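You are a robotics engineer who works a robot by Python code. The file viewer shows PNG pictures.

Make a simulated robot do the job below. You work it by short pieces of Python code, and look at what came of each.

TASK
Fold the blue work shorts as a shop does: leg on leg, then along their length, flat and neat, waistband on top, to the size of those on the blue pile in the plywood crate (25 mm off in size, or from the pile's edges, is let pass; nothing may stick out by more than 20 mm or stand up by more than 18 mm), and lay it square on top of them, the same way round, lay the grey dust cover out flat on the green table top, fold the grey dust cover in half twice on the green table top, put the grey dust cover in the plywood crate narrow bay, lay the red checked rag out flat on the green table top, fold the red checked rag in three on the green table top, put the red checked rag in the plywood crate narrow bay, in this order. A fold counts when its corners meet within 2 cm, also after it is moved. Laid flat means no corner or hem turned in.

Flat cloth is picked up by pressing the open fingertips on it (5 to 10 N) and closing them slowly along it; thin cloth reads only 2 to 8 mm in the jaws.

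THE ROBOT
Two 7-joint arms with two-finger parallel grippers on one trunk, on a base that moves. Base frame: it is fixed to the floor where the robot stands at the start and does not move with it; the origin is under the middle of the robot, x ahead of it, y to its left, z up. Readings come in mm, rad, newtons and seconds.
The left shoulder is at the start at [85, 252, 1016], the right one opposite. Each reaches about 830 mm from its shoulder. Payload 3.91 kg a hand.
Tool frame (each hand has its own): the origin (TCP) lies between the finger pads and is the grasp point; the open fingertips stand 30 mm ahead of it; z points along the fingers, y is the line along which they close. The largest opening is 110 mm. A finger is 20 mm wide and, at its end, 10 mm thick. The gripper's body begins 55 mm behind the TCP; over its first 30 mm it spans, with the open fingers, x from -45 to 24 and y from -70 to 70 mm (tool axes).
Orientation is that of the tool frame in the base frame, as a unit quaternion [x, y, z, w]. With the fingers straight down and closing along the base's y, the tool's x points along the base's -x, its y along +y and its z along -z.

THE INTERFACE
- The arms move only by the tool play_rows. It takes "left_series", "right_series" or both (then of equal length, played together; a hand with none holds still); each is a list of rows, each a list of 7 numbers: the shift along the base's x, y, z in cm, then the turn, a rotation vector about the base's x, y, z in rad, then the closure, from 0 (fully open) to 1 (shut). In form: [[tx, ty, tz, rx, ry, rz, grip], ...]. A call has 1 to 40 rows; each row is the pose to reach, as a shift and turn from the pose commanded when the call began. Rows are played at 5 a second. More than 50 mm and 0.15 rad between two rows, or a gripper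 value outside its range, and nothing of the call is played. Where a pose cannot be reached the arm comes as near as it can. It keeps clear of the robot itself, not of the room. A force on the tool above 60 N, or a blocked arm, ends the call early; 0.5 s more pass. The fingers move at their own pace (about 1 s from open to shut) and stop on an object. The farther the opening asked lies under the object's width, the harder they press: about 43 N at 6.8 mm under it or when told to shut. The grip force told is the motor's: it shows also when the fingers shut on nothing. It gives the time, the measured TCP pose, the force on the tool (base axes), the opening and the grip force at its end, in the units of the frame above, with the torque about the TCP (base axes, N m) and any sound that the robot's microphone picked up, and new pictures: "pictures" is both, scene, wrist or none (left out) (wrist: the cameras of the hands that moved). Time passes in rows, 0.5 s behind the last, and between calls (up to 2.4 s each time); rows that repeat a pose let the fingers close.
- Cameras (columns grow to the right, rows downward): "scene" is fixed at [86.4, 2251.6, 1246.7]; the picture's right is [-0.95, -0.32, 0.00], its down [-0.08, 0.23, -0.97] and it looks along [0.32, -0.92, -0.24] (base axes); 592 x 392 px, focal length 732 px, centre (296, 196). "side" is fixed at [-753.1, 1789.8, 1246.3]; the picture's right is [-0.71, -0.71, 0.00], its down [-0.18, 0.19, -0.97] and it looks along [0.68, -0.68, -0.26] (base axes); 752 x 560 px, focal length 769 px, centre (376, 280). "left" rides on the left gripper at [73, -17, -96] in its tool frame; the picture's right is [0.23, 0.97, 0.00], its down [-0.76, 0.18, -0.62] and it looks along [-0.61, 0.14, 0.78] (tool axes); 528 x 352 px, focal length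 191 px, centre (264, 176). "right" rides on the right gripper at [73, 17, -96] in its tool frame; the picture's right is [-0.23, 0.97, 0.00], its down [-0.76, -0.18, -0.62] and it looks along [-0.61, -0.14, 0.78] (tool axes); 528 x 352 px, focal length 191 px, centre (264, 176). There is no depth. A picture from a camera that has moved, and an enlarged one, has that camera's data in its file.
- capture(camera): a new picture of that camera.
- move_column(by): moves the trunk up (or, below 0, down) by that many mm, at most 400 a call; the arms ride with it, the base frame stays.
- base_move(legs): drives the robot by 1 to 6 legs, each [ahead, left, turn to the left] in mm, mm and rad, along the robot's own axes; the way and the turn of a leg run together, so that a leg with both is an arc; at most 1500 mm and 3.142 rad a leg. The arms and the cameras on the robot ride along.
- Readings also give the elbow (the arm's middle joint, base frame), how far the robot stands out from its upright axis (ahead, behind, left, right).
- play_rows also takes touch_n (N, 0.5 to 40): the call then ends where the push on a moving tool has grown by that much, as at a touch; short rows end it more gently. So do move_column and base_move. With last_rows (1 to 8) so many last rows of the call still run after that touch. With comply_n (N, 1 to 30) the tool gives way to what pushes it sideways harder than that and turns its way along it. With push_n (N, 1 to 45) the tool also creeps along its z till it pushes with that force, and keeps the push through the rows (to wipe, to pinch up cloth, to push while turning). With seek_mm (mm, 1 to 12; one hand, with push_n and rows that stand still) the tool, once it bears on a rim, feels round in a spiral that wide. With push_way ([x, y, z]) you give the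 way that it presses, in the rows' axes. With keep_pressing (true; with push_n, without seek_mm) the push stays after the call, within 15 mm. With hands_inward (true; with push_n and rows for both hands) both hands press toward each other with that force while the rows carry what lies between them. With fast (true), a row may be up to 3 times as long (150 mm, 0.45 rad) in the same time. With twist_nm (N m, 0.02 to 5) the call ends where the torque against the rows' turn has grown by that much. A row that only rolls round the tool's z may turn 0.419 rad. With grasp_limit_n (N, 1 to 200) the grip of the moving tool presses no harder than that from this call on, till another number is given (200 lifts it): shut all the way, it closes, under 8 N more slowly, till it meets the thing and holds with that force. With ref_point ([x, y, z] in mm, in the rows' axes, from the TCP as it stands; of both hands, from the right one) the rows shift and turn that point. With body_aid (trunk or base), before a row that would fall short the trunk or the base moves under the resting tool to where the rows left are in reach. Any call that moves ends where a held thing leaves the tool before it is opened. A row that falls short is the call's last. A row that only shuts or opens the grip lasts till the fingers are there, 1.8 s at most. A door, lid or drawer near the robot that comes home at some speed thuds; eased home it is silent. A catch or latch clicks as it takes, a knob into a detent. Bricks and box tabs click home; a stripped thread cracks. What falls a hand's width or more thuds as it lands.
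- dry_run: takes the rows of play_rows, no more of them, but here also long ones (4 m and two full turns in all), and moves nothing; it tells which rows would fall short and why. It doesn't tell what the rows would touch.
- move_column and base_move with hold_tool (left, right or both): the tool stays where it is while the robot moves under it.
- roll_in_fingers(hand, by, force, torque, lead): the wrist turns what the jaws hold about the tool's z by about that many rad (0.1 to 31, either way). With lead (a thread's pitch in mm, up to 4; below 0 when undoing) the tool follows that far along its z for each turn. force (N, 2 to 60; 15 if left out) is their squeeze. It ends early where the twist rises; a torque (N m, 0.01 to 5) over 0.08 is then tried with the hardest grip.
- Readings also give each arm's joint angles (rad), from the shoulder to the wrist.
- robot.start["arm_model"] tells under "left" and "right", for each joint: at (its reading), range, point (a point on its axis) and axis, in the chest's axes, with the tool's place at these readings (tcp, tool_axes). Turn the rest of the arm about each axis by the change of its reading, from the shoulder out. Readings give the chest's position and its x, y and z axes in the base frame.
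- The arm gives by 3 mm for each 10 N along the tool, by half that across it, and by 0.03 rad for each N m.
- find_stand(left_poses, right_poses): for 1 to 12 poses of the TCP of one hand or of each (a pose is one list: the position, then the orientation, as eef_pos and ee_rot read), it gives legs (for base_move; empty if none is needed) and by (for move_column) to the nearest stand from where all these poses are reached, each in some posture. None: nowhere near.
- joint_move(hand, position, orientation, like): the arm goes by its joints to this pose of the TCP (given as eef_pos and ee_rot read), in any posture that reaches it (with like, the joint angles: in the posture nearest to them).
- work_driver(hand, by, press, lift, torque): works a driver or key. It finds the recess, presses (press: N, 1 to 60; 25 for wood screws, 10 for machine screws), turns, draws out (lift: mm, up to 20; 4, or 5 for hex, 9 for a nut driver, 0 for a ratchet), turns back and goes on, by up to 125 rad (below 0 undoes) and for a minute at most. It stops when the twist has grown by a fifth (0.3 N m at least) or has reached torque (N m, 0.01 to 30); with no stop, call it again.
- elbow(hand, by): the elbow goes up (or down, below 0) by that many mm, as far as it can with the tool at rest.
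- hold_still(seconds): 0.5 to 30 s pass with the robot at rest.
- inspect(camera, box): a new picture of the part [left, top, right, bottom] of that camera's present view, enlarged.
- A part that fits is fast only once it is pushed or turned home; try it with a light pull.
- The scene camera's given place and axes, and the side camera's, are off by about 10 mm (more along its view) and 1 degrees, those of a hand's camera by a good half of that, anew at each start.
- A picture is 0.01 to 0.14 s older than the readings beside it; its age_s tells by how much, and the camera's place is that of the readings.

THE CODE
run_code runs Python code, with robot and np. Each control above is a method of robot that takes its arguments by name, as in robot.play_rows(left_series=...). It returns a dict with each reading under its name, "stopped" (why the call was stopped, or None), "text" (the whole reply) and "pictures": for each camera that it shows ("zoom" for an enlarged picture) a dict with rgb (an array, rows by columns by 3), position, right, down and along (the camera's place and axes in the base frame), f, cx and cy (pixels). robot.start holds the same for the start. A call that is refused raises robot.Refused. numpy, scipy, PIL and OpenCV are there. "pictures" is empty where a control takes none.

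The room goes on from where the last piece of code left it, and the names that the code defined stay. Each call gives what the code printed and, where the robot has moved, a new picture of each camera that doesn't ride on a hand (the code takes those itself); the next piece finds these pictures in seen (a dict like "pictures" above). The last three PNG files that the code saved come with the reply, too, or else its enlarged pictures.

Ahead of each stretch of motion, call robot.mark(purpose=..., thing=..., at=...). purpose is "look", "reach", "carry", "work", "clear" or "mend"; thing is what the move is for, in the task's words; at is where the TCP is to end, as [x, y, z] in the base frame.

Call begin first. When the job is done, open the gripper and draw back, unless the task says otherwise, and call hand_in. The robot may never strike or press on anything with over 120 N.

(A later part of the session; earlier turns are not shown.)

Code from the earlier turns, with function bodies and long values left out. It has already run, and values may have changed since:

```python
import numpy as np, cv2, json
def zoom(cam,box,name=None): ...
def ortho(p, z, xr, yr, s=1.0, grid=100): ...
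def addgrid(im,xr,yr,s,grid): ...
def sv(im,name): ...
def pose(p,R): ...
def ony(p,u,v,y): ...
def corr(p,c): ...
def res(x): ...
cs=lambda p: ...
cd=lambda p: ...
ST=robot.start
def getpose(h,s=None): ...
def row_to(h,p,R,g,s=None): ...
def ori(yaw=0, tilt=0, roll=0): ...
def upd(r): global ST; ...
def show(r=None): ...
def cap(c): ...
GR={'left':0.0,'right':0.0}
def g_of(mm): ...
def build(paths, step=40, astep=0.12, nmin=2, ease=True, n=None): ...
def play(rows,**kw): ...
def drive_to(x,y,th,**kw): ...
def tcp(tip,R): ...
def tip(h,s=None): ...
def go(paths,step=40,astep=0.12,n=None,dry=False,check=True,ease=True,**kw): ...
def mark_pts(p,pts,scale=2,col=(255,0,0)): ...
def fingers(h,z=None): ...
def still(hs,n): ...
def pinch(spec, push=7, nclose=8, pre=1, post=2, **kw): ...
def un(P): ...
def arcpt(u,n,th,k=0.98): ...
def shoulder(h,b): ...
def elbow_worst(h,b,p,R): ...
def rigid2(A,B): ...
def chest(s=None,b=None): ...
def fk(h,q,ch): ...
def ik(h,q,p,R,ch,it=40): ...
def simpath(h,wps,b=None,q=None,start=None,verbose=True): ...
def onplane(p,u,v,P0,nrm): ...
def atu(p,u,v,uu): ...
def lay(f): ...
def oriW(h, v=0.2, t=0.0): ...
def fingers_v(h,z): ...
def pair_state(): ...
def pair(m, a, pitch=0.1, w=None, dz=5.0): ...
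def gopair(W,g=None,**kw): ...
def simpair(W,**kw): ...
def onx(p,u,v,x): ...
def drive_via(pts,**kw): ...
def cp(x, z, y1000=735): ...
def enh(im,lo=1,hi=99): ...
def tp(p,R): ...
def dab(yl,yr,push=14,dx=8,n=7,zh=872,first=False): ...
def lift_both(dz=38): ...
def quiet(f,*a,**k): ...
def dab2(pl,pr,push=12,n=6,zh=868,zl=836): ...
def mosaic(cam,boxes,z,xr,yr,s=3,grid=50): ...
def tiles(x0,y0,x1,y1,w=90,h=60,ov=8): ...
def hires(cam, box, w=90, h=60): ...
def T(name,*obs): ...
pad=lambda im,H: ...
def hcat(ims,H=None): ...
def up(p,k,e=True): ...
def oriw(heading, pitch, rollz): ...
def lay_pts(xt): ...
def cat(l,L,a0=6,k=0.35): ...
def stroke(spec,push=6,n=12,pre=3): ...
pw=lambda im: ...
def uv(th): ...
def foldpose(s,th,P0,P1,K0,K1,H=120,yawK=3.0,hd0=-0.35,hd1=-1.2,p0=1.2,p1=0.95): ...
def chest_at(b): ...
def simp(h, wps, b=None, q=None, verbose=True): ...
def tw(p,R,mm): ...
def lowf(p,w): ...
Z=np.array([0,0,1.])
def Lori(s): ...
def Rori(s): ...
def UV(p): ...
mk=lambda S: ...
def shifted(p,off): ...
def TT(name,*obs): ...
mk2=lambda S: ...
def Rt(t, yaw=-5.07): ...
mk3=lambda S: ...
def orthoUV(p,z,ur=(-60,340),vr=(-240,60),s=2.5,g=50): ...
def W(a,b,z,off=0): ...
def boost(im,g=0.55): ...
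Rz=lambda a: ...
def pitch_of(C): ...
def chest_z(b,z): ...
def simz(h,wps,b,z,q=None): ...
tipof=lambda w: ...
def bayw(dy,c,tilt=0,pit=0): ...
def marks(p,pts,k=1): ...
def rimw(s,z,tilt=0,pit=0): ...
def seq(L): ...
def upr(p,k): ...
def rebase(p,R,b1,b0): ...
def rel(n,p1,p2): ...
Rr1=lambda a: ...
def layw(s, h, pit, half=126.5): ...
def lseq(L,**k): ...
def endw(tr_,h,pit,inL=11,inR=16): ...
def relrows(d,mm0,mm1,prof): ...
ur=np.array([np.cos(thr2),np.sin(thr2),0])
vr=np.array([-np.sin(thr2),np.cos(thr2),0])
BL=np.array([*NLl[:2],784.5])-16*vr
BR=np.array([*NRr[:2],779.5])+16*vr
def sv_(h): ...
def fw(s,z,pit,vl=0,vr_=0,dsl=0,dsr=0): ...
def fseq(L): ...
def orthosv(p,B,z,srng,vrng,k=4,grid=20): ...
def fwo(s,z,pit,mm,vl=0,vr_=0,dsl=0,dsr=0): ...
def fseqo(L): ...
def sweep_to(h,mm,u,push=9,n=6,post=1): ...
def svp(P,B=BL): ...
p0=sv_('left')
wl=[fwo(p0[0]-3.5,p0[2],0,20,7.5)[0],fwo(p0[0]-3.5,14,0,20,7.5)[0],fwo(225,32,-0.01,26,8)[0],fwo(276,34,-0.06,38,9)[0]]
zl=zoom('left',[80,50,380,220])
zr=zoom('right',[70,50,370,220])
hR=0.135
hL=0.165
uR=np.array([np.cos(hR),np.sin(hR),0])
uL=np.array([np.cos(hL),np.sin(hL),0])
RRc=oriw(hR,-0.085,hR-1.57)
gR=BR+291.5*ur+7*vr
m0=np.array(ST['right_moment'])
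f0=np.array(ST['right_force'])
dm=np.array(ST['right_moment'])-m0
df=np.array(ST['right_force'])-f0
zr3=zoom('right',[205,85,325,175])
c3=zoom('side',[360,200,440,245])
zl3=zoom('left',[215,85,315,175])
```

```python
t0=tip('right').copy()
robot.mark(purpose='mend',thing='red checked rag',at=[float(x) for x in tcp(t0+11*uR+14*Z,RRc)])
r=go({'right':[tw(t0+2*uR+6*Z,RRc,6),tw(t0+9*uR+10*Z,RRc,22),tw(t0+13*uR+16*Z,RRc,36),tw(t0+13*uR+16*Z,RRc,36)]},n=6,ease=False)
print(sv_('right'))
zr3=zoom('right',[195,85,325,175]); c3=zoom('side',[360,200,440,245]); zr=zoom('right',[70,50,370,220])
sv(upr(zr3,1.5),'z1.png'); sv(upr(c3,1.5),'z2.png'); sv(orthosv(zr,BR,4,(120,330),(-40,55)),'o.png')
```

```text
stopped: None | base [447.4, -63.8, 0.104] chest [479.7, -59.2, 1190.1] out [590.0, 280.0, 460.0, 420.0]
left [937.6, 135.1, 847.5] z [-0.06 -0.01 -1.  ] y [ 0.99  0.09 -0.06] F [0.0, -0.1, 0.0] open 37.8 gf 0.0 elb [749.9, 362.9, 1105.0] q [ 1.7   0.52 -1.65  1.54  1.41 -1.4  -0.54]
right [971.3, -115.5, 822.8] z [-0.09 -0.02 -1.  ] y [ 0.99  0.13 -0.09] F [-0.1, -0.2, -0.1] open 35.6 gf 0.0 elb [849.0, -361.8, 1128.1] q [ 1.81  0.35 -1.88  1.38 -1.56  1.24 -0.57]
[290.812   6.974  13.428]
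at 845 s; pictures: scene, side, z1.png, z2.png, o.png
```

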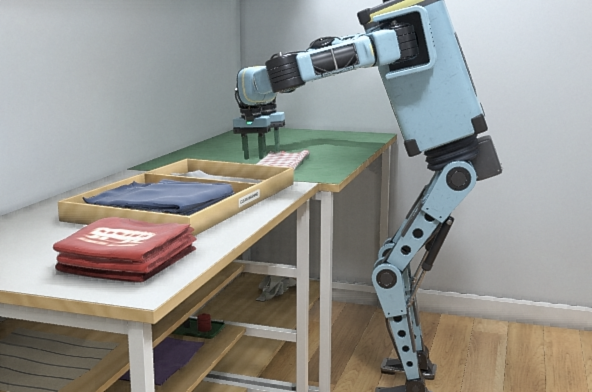

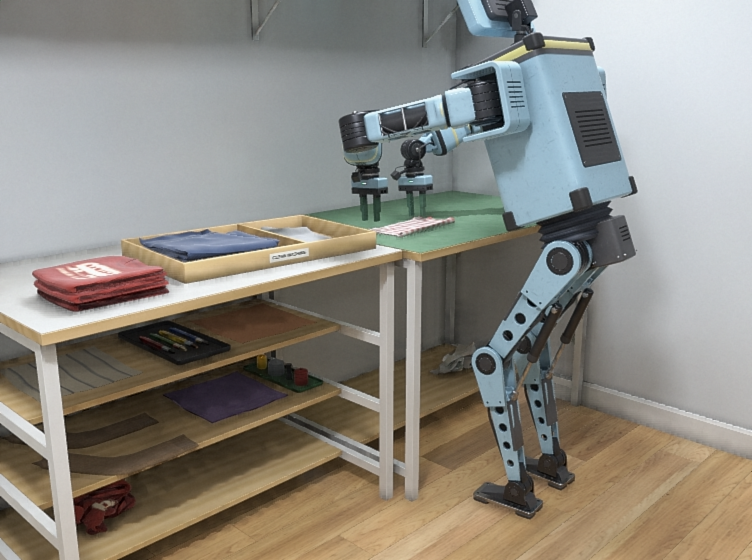

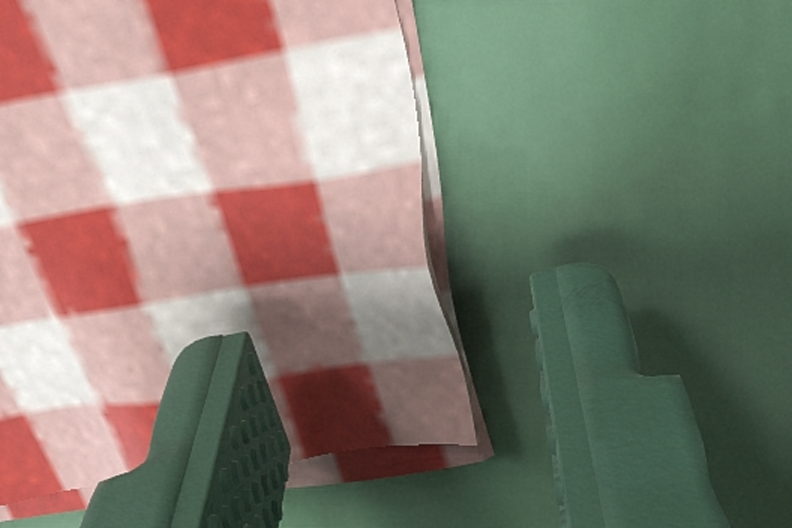

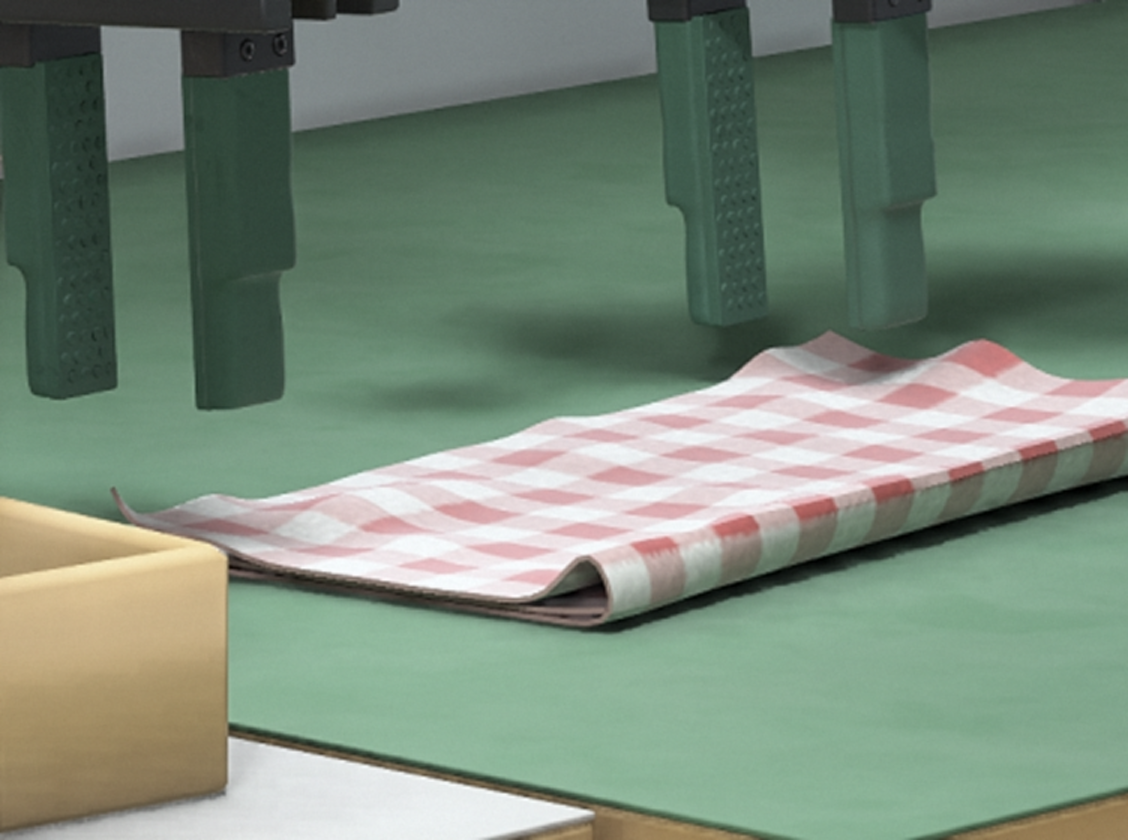

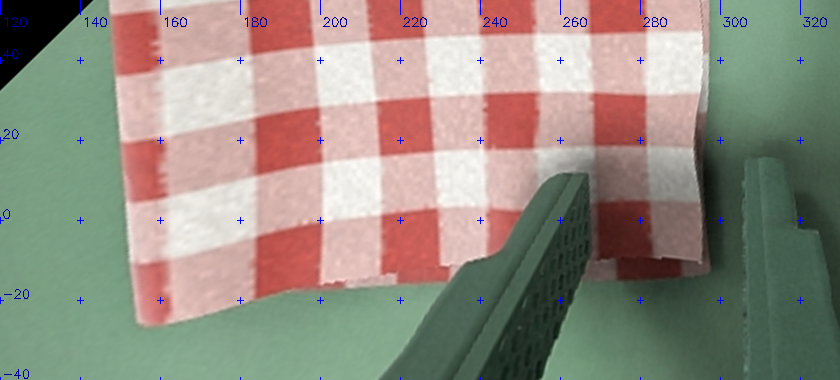

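```python
RRc=oriw(hR,-0.055,hR-1.57)
gR=BR+289*ur+7*vr
r=go({'right':[tw(gR+2.5*Z,RRc,35.6)]},n=3)
m0=np.array(ST['right_moment']); f0=np.array(ST['right_force'])
r=stroke({'right':-8*uR},push=8,n=4,pre=3)
dm=np.array(ST['right_moment'])-m0; df=np.array(ST['right_force'])-f0
print(sv_('right'),dm,df,'x of load',(-dm[1]*1000-30*df[0])/df[2])
zr3=zoom('right',[205,95,315,185]); c3=zoom('side',[395,200,440,232]); sv(hcat([upr(zr3,1.6),upr(c3,1)]),'z1.png')
zl=zoom('left',[250,150,330,210]); sv(upr(zl,1.5),'z2.png')
```

```text
stopped: None | base [447.4, -63.8, 0.104] chest [479.8, -59.2, 1190.1] out [580.0, 280.0, 460.0, 420.0]
left [937.5, 135.0, 847.4] z [-0.06 -0.01 -1.  ] y [ 0.99  0.09 -0.06] F [0.1, -0.1, 0.0] open 37.8 gf 0.2 elb [749.9, 362.1, 1105.0] q [ 1.7   0.52 -1.65  1.54  1.41 -1.4  -0.54]
right [969.1, -116.0, 812.7] z [-0.06 -0.   -1.  ] y [ 0.99  0.14 -0.06] F [0.2, -0.3, 0.2] open 35.6 gf 0.1 elb [848.1, -366.0, 1123.9] q [ 1.8   0.36 -1.9   1.41 -1.61  1.2  -0.53]
stopped: None | base [447.4, -63.8, 0.106] chest [479.6, -59.1, 1190.1] out [570.0, 280.0, 460.0, 420.0]
left [937.4, 135.1, 847.2] z [-0.06 -0.01 -1.  ] y [ 0.99  0.09 -0.06] F [0.1, -0.1, 0.1] open 37.8 gf 0.1 elb [749.9, 362.1, 1105.0] q [ 1.7   0.52 -1.65  1.54  1.41 -1.4  -0.54]
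right [963.6, -116.3, 810.1] z [-0.06 -0.   -1.  ] y [ 0.99  0.13 -0.05] F [3.7, 0.2, 8.1] open 35.6 gf 0.0 elb [847.2, -369.0, 1123.0] q [ 1.8   0.37 -1.9   1.44 -1.62  1.19 -0.52]
[284.181   7.183   0.646] [-0.05  0.03  0.03] [3.5 0.5 7.9] x of load -17.08860759493671
at 847 s; pictures: scene, side, z1.png, z2.png
```

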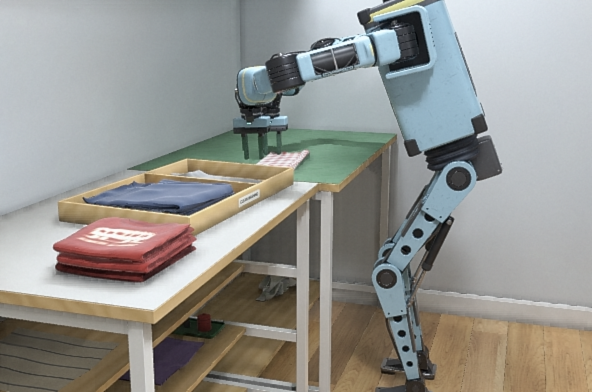

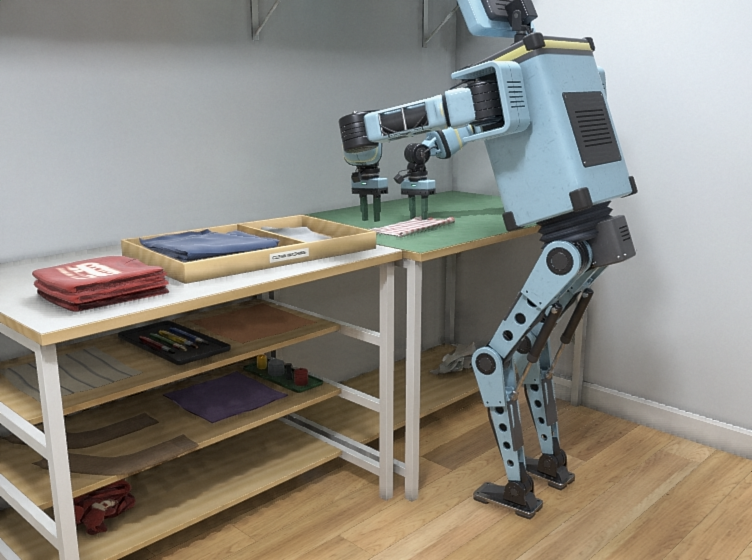

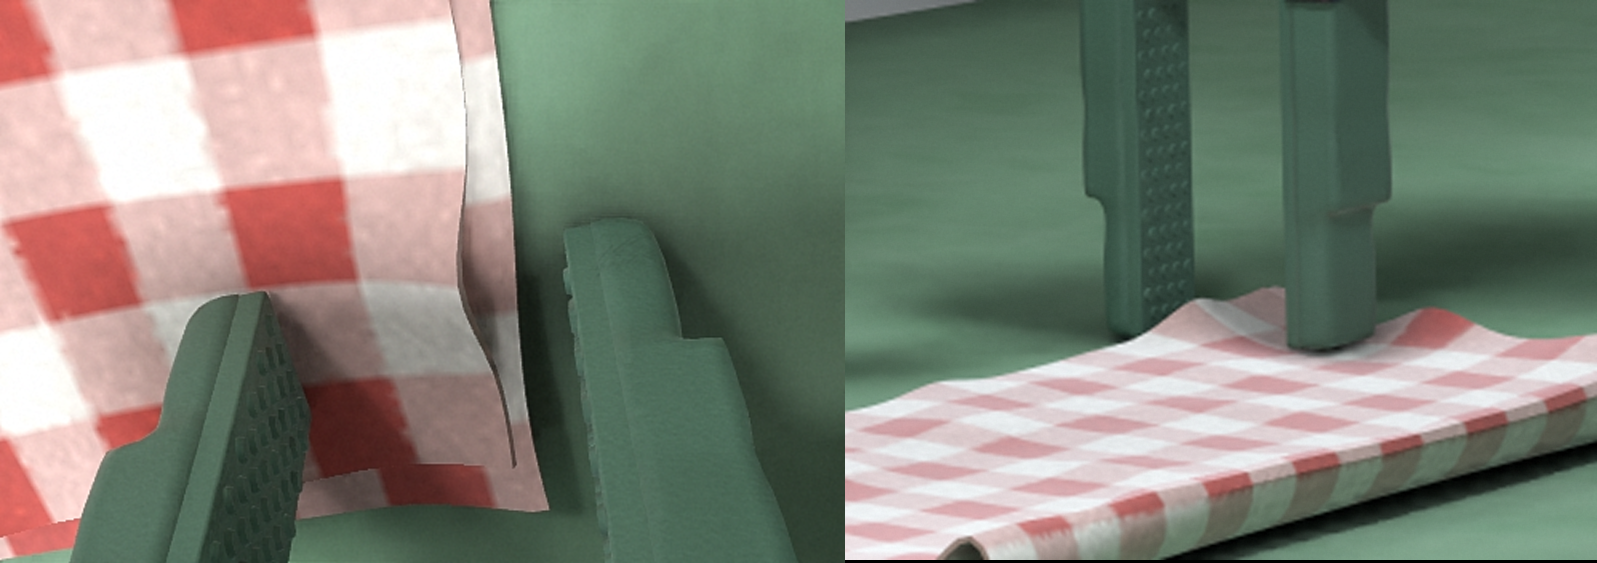

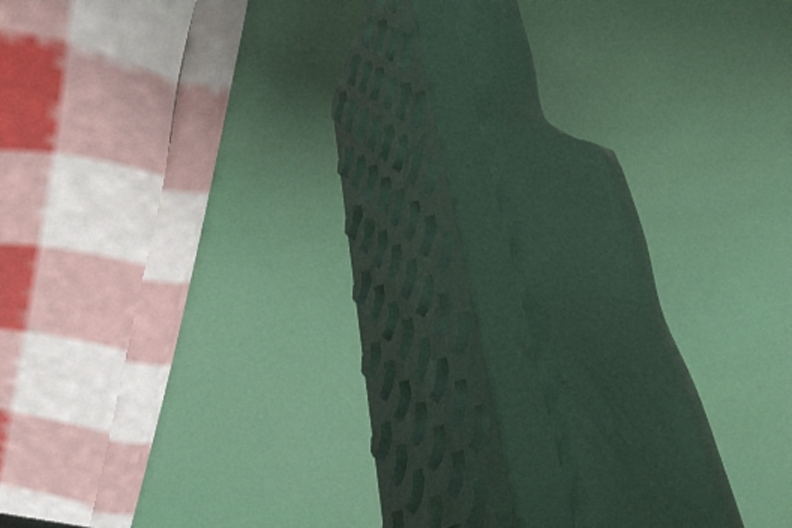

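```python
r=pinch({'right':-17*uR},push=9,nclose=10,pre=0,post=2,push_way=[0,0,-1])
print(sv_('right'))
zr3=zoom('right',[205,85,325,175]); c3=zoom('side',[360,200,440,245]); zl3=zoom('left',[215,85,315,175])
sv(hcat([upr(zl3,1.5),upr(zr3,1.5)]),'z1.png'); sv(upr(c3,1.5),'z2.png')
```

```text
stopped: None | base [447.5, -63.8, 0.106] chest [479.8, -59.0, 1190.2] out [570.0, 280.0, 460.0, 430.0]
left [937.5, 135.2, 847.2] z [-0.06 -0.01 -1.  ] y [ 0.99  0.09 -0.06] F [0.1, -0.1, 0.1] open 37.8 gf 0.0 elb [749.9, 362.1, 1105.0] q [ 1.7   0.52 -1.65  1.54  1.41 -1.4  -0.54]
right [948.1, -118.4, 810.7] z [-0.04 -0.   -1.  ] y [ 0.99  0.14 -0.04] F [6.5, 1.5, 9.4] open 3.6 gf 16.4 elb [846.0, -378.0, 1125.2] q [ 1.8   0.4  -1.91  1.52 -1.66  1.18 -0.45]
[268.894   6.475   1.229]
at 850 s; pictures: scene, side, z1.png, z2.png
```

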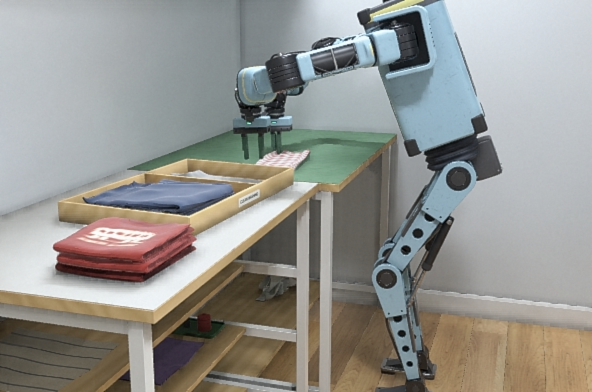

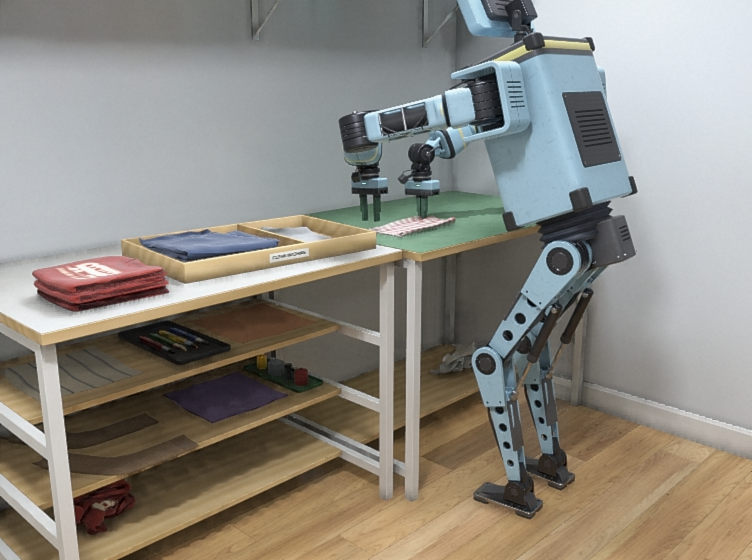

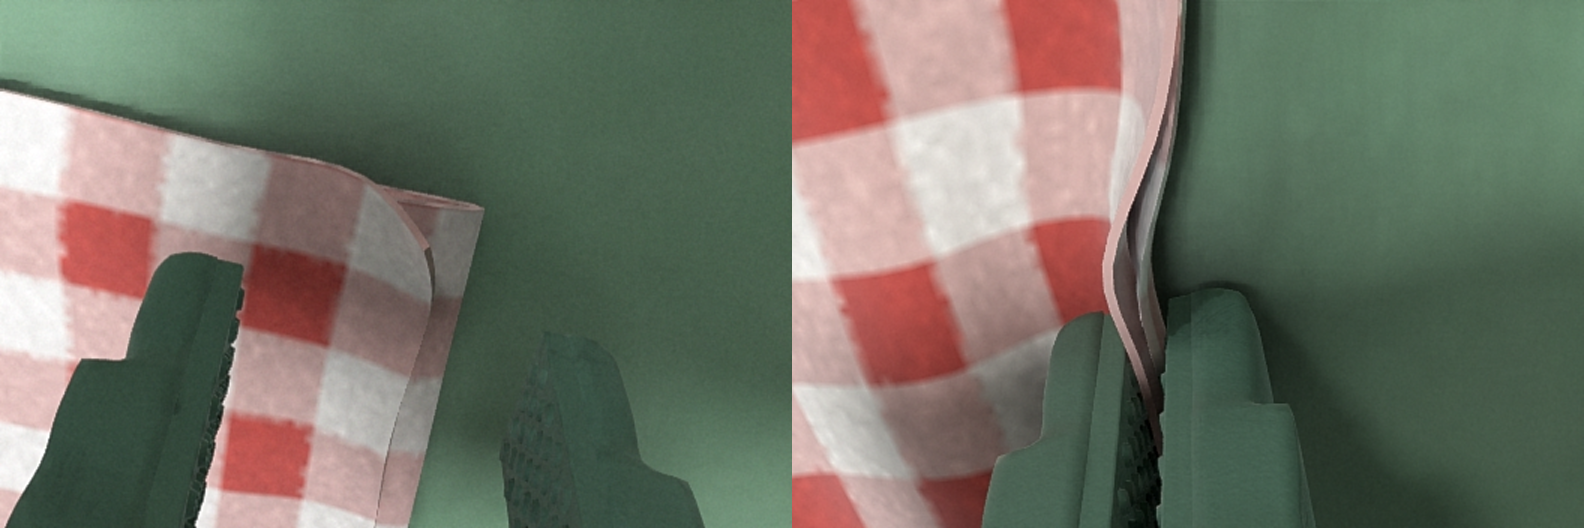

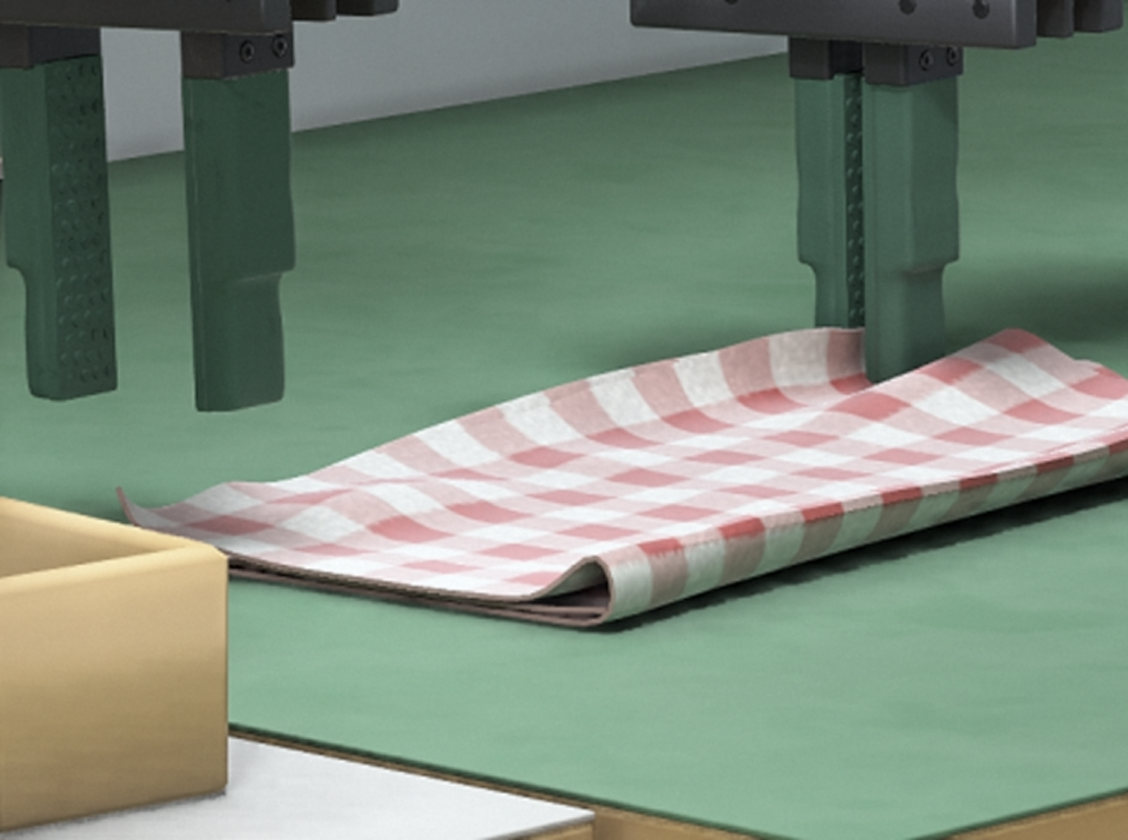

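```python
RLc=oriw(hL,-0.05,hL-1.57)
gL=BL+278*ur+7*vr
robot.mark(purpose='reach',thing='red checked rag',at=[float(x) for x in tcp(gL-22*uL+2*Z,RLc)])
r=go({'left':[tw(gL+16*Z,RLc,37.8),tw(gL+3*Z,RLc,37.8)]},n=5)
m0=np.array(ST['left_moment']); f0=np.array(ST['left_force'])
za=zoom('left',[215,90,315,160])
r=stroke({'left':-7.5*uL},push=8,n=4,pre=3)
dm=np.array(ST['left_moment'])-m0; df=np.array(ST['left_force'])-f0
print(sv_('left'),dm,df,'x of load',(-dm[1]*1000-30*df[0])/df[2])
zl3=zoom('left',[215,90,315,160]); c3=zoom('side',[360,215,400,245]); sv(hcat([upr(za,1.5),upr(zl3,1.5)]),'z1.png'); sv(upr(c3,1.2),'z2.png')
```

```text
stopped: None | base [447.4, -63.8, 0.106] chest [480.0, -59.0, 1189.4] out [570.0, 280.0, 460.0, 430.0]
left [941.1, 133.3, 817.8] z [-0.05 -0.01 -1.  ] y [ 0.99  0.16 -0.05] F [-0.1, -0.5, 0.7] open 37.8 gf 0.1 elb [751.7, 354.0, 1093.3] q [ 1.67  0.5  -1.68  1.48  1.38 -1.34 -0.48]
right [948.0, -118.4, 810.7] z [-0.04 -0.   -1.  ] y [ 0.99  0.14 -0.04] F [6.3, 1.7, 9.0] open 3.6 gf 16.7 elb [846.2, -378.9, 1124.1] q [ 1.8   0.4  -1.91  1.52 -1.65  1.18 -0.45]
stopped: None | base [447.5, -63.8, 0.104] chest [479.7, -59.1, 1189.5] out [560.0, 280.0, 460.0, 430.0]
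left [935.5, 131.8, 815.3] z [-0.05 -0.01 -1.  ] y [ 0.99  0.16 -0.05] F [3.7, 0.1, 8.5] open 37.4 gf 0.1 elb [750.1, 357.0, 1090.9] q [ 1.66  0.5  -1.68  1.51  1.37 -1.33 -0.47]
right [947.7, -118.6, 810.7] z [-0.05 -0.   -1.  ] y [ 0.99  0.14 -0.04] F [5.9, 1.7, 9.7] open 3.6 gf 16.6 elb [846.2, -378.9, 1124.1] q [ 1.8   0.4  -1.91  1.52 -1.65  1.18 -0.45]
[273.152   6.162   0.837] [ 0.01  0.08 -0.01] [3.8 0.6 7.8] x of load -24.871794871794872
at 853 s; pictures: scene, side, z1.png, z2.png
```

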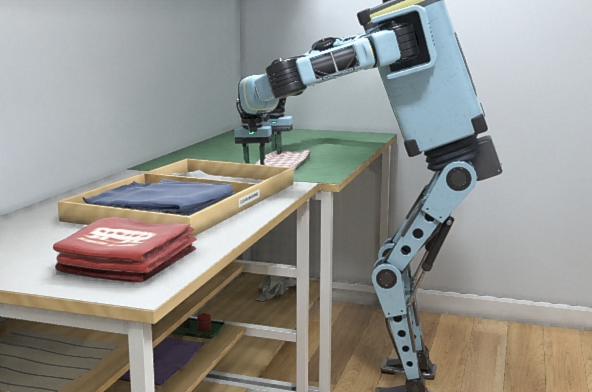

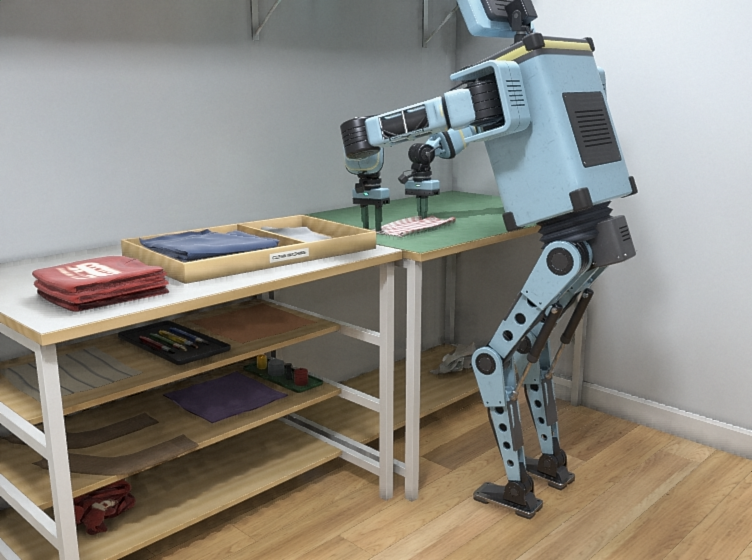

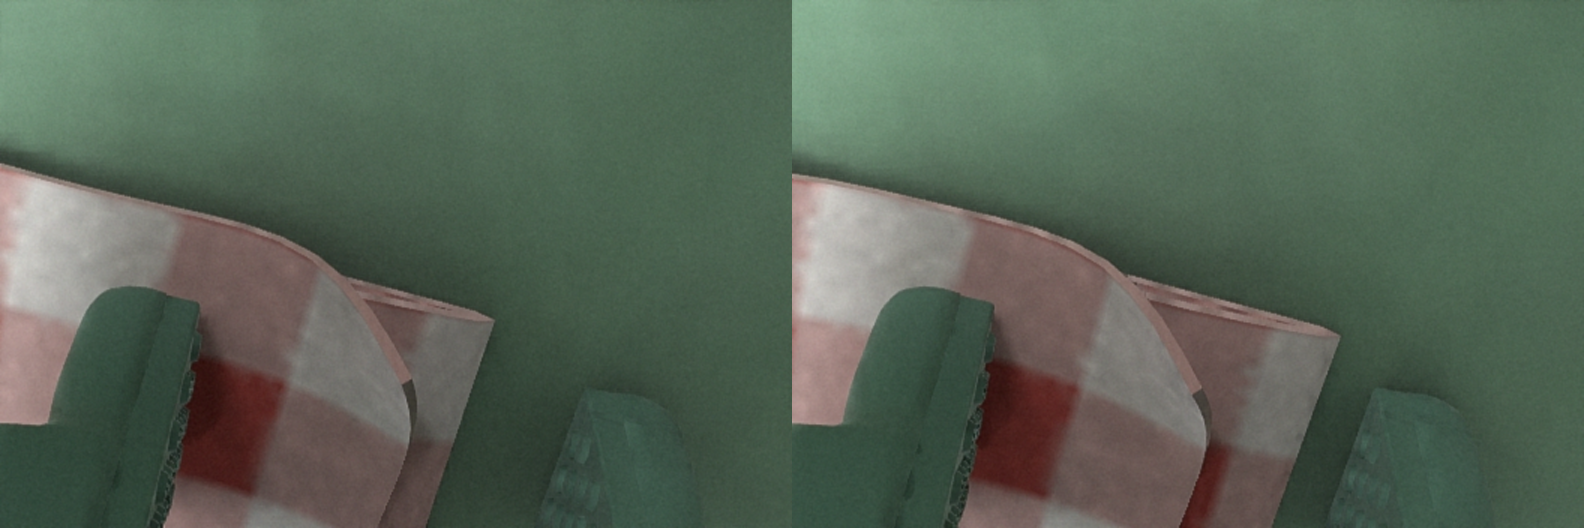

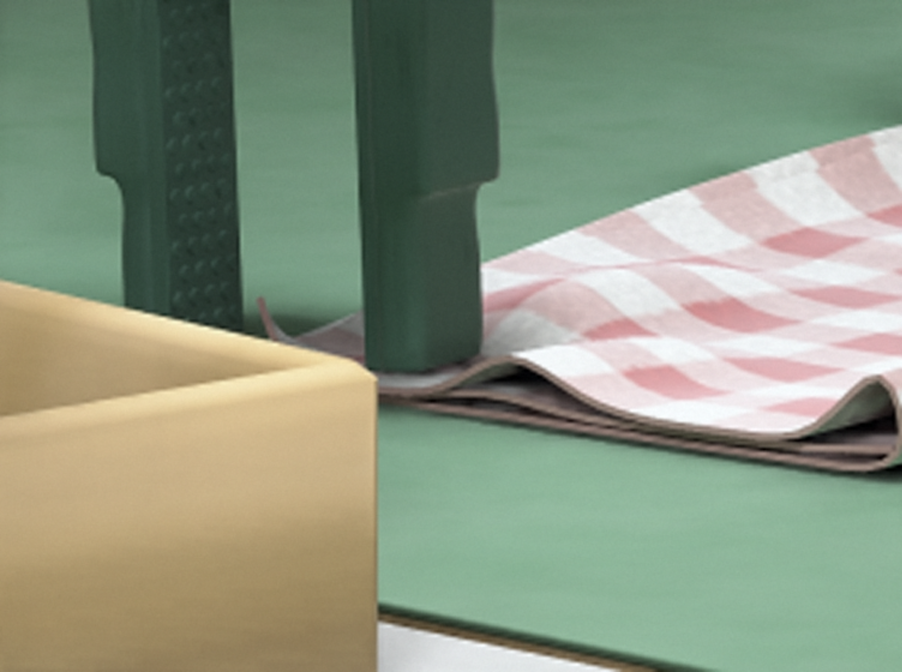

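```python
t0=tip('right').copy()
robot.mark(purpose='carry',thing='red checked rag',at=[float(x) for x in tcp(t0+45*Z,RRc)])
r=go({'right':[tp(t0+2.5*uR+20*Z+0.5*vr,RRc),tp(t0-6*uR+47*Z+3*vr,RRc)]},n=5)
print(sv_('left'),sv_('right'))
zl3=zoom('left',[215,95,325,205]); c3=zoom('side',[360,195,450,245]); sv(upr(zl3,2),'z1.png'); sv(upr(c3,1.4),'z2.png')
```

```text
stopped: None | base [447.4, -63.8, 0.106] chest [479.8, -59.3, 1189.4] out [560.0, 280.0, 460.0, 440.0]
left [935.3, 131.7, 815.3] z [-0.05 -0.01 -1.  ] y [ 0.99  0.16 -0.05] F [3.3, -0.1, 8.0] open 37.4 gf 0.1 elb [750.1, 357.0, 1090.9] q [ 1.66  0.5  -1.68  1.51  1.37 -1.33 -0.47]
right [938.0, -117.1, 853.1] z [-0.06 -0.01 -1.  ] y [ 0.99  0.14 -0.06] F [0.1, 0.2, -0.1] open 3.2 gf 15.5 elb [846.9, -388.0, 1147.1] q [ 1.87  0.43 -1.88  1.61 -1.61  1.26 -0.41]
[272.944   6.08    0.837] [258.482   8.559  43.653]
at 855 s; pictures: scene, side, z1.png, z2.png
```

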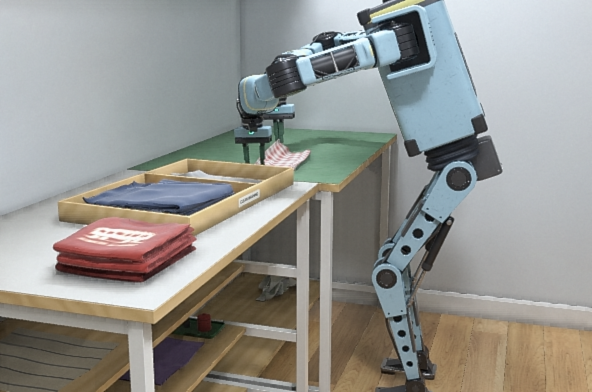

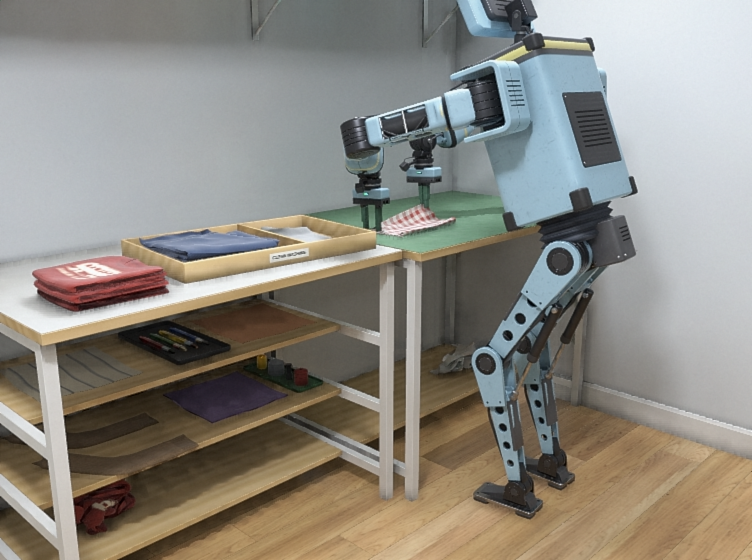

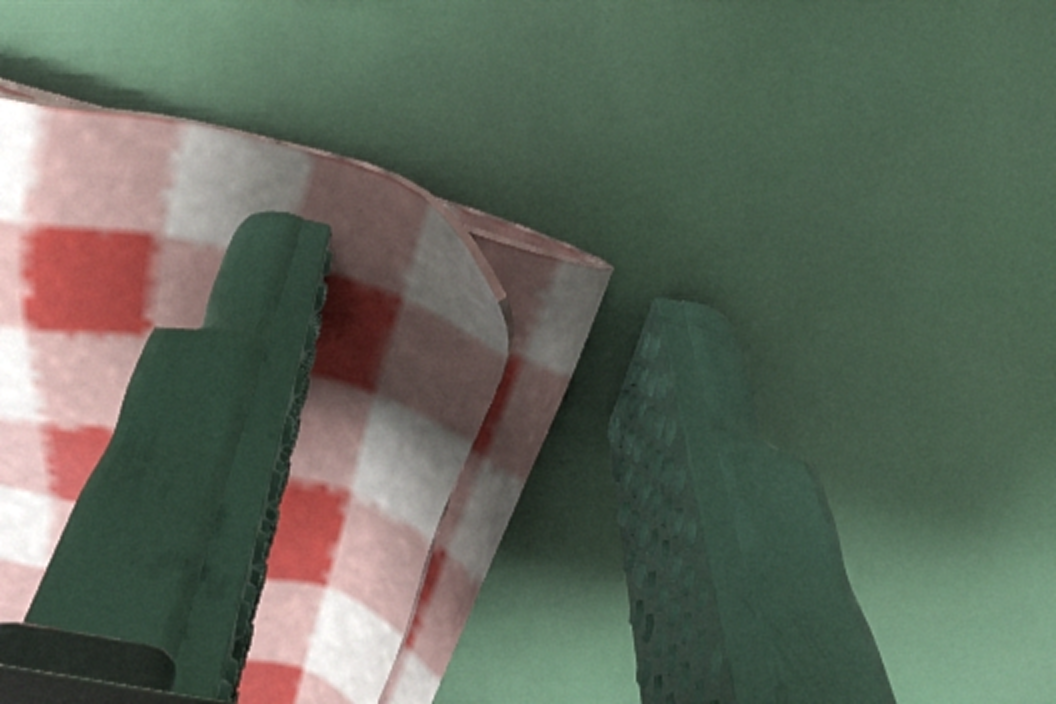

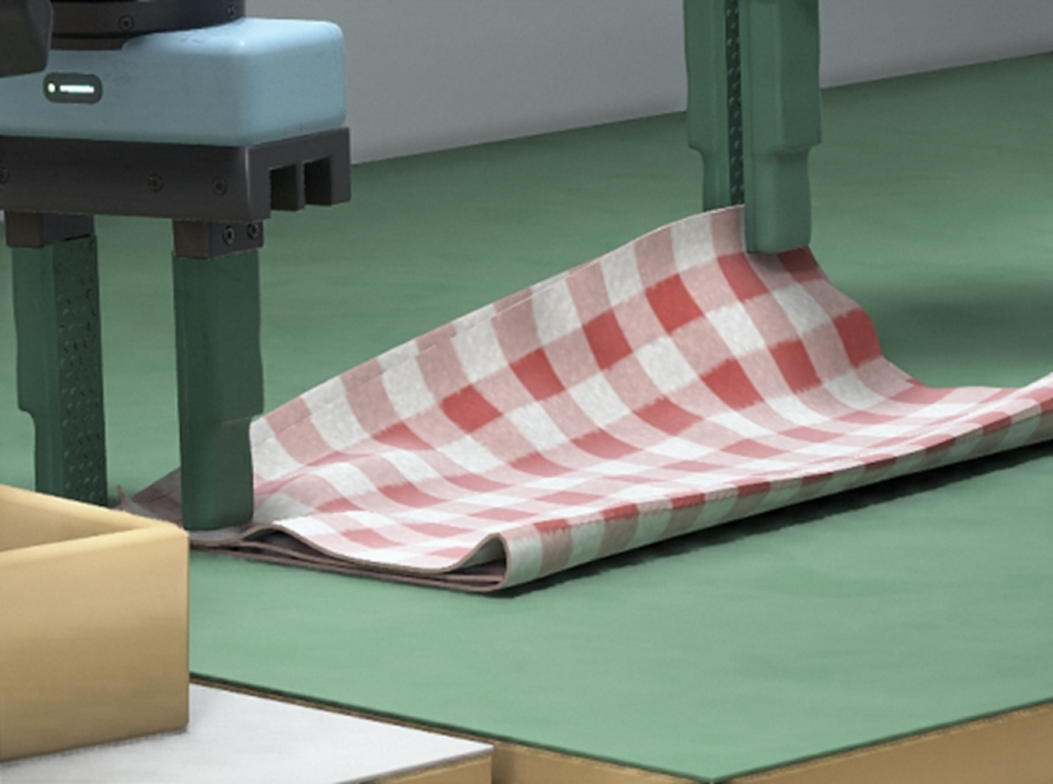

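```python
robot.mark(purpose='reach',thing='red checked rag',at=[float(x) for x in tcp(tip('left')-16*uL,RLc)])
r=pinch({'left':-17*uL},push=8,nclose=10,pre=0,post=2,push_way=[0,0,-1])
print(sv_('left'),sv_('right'))
zl3=zoom('left',[215,95,325,185]); c3=zoom('side',[360,195,450,245]); sv(upr(zl3,2),'z1.png'); sv(upr(c3,1.4),'z2.png')
```

```text
stopped: None | base [447.5, -63.8, 0.104] chest [480.1, -59.4, 1189.4] out [550.0, 280.0, 460.0, 440.0]
left [919.1, 127.9, 816.3] z [-0.04 -0.01 -1.  ] y [ 0.99  0.16 -0.05] F [5.2, -1.0, 8.2] open 2.9 gf 43.0 elb [745.0, 363.8, 1089.8] q [ 1.66  0.53 -1.68  1.59  1.35 -1.34 -0.41]
right [938.1, -117.1, 852.9] z [-0.06 -0.01 -1.  ] y [ 0.99  0.14 -0.06] F [0.0, 0.6, -0.2] open 3.2 gf 15.5 elb [846.9, -388.0, 1147.1] q [ 1.87  0.43 -1.88  1.61 -1.61  1.26 -0.42]
[256.596   3.792   1.831] [258.54    8.594  43.456]
at 858 s; pictures: scene, side, z1.png, z2.png
```

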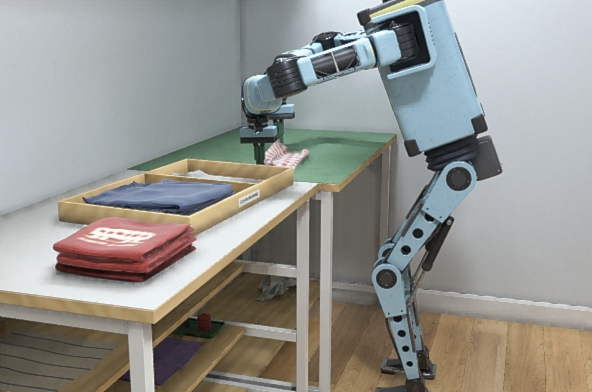

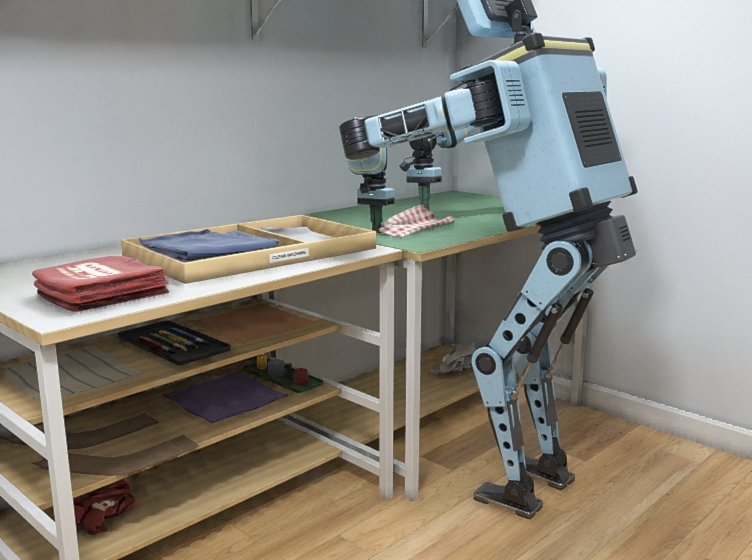

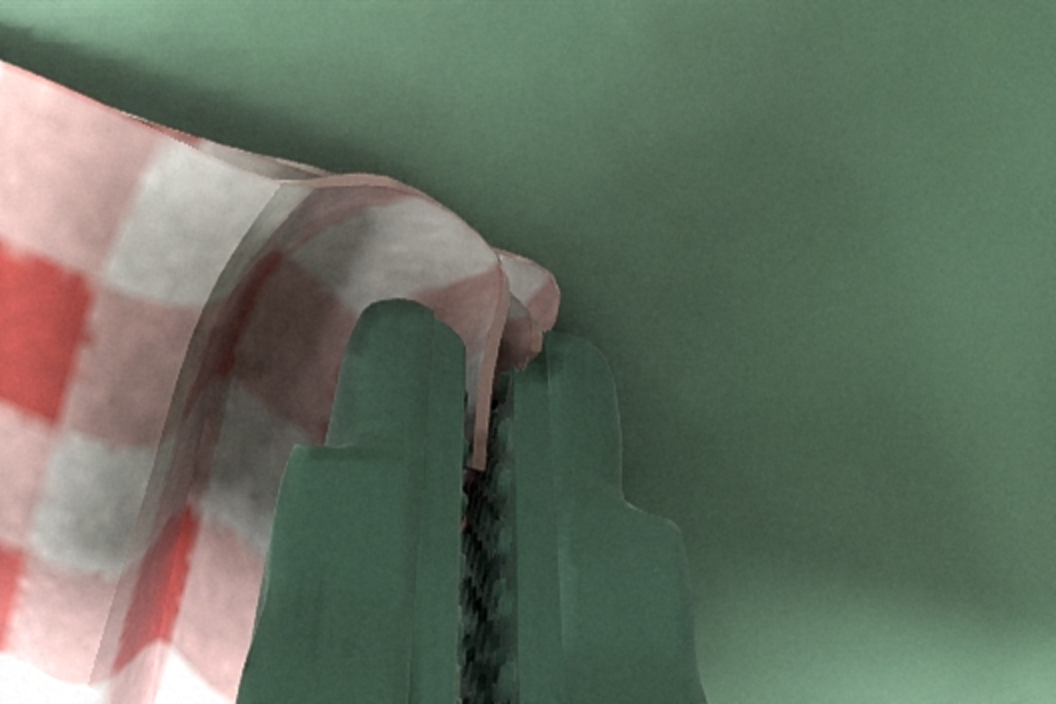

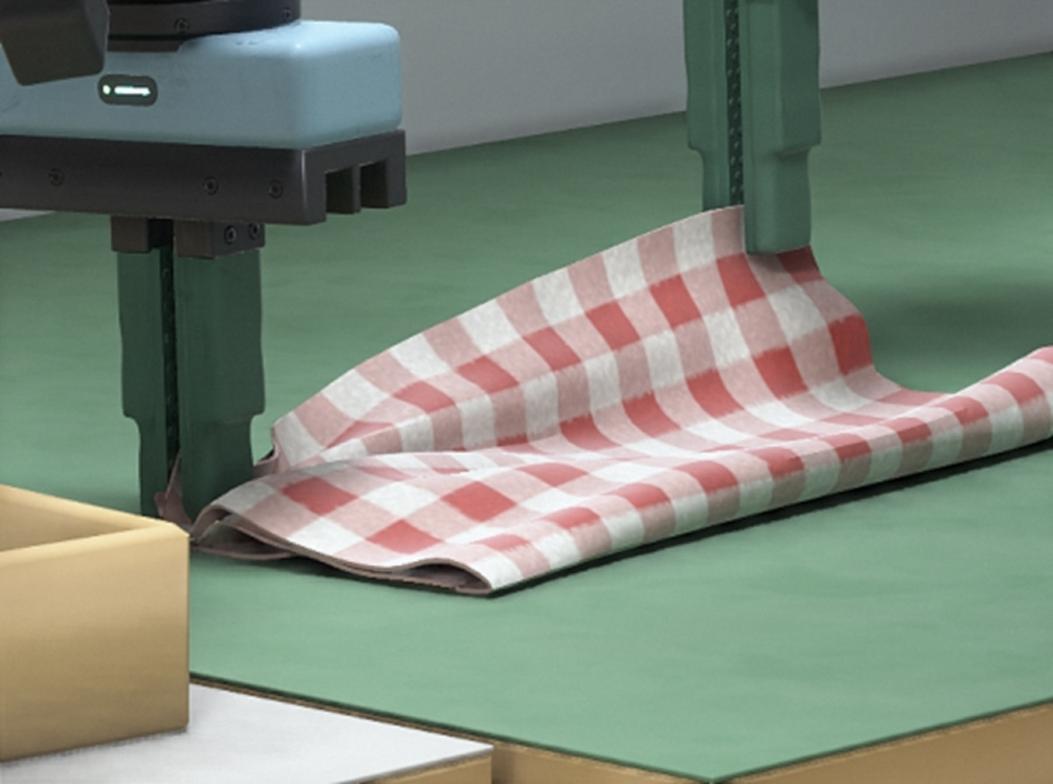

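```python
t0=tip('left').copy()
robot.mark(purpose='mend',thing='red checked rag',at=[float(x) for x in tcp(t0+22*uL+24*Z,RLc)])
r=go({'left':[tw(t0+8*uL+5*Z,RLc,10),tw(t0+17*uL+9*Z,RLc,26),tw(t0+24*uL+26*Z,RLc,40),tw(t0+24*uL+26*Z,RLc,40)]},n=7,ease=False)
print(sv_('left'),sv_('right'))
zl3=zoom('left',[205,85,335,205]); c3=zoom('side',[360,195,450,245]); zl=zoom('left',[80,50,380,220])
sv(upr(zl3,2),'z1.png'); sv(upr(c3,1.4),'z2.png'); sv(orthosv(zl,BL,4,(120,330),(-50,45)),'o.png')
```

```text
stopped: None | base [447.4, -63.8, 0.106] chest [480.0, -59.2, 1189.4] out [570.0, 280.0, 460.0, 440.0]
left [940.1, 133.0, 837.9] z [-0.05 -0.01 -1.  ] y [ 0.99  0.16 -0.05] F [-0.2, -0.5, 0.3] open 40.0 gf 0.0 elb [750.9, 360.0, 1100.2] q [ 1.69  0.51 -1.65  1.52  1.4  -1.38 -0.48]
right [938.1, -117.1, 853.2] z [-0.06 -0.01 -1.  ] y [ 0.99  0.14 -0.06] F [0.2, -0.1, 0.0] open 3.2 gf 15.2 elb [846.9, -388.0, 1147.1] q [ 1.87  0.43 -1.88  1.61 -1.61  1.26 -0.41]
[277.713   6.818  23.444] [258.54    8.594  43.756]
at 859 s; pictures: scene, side, z1.png, z2.png, o.png
```

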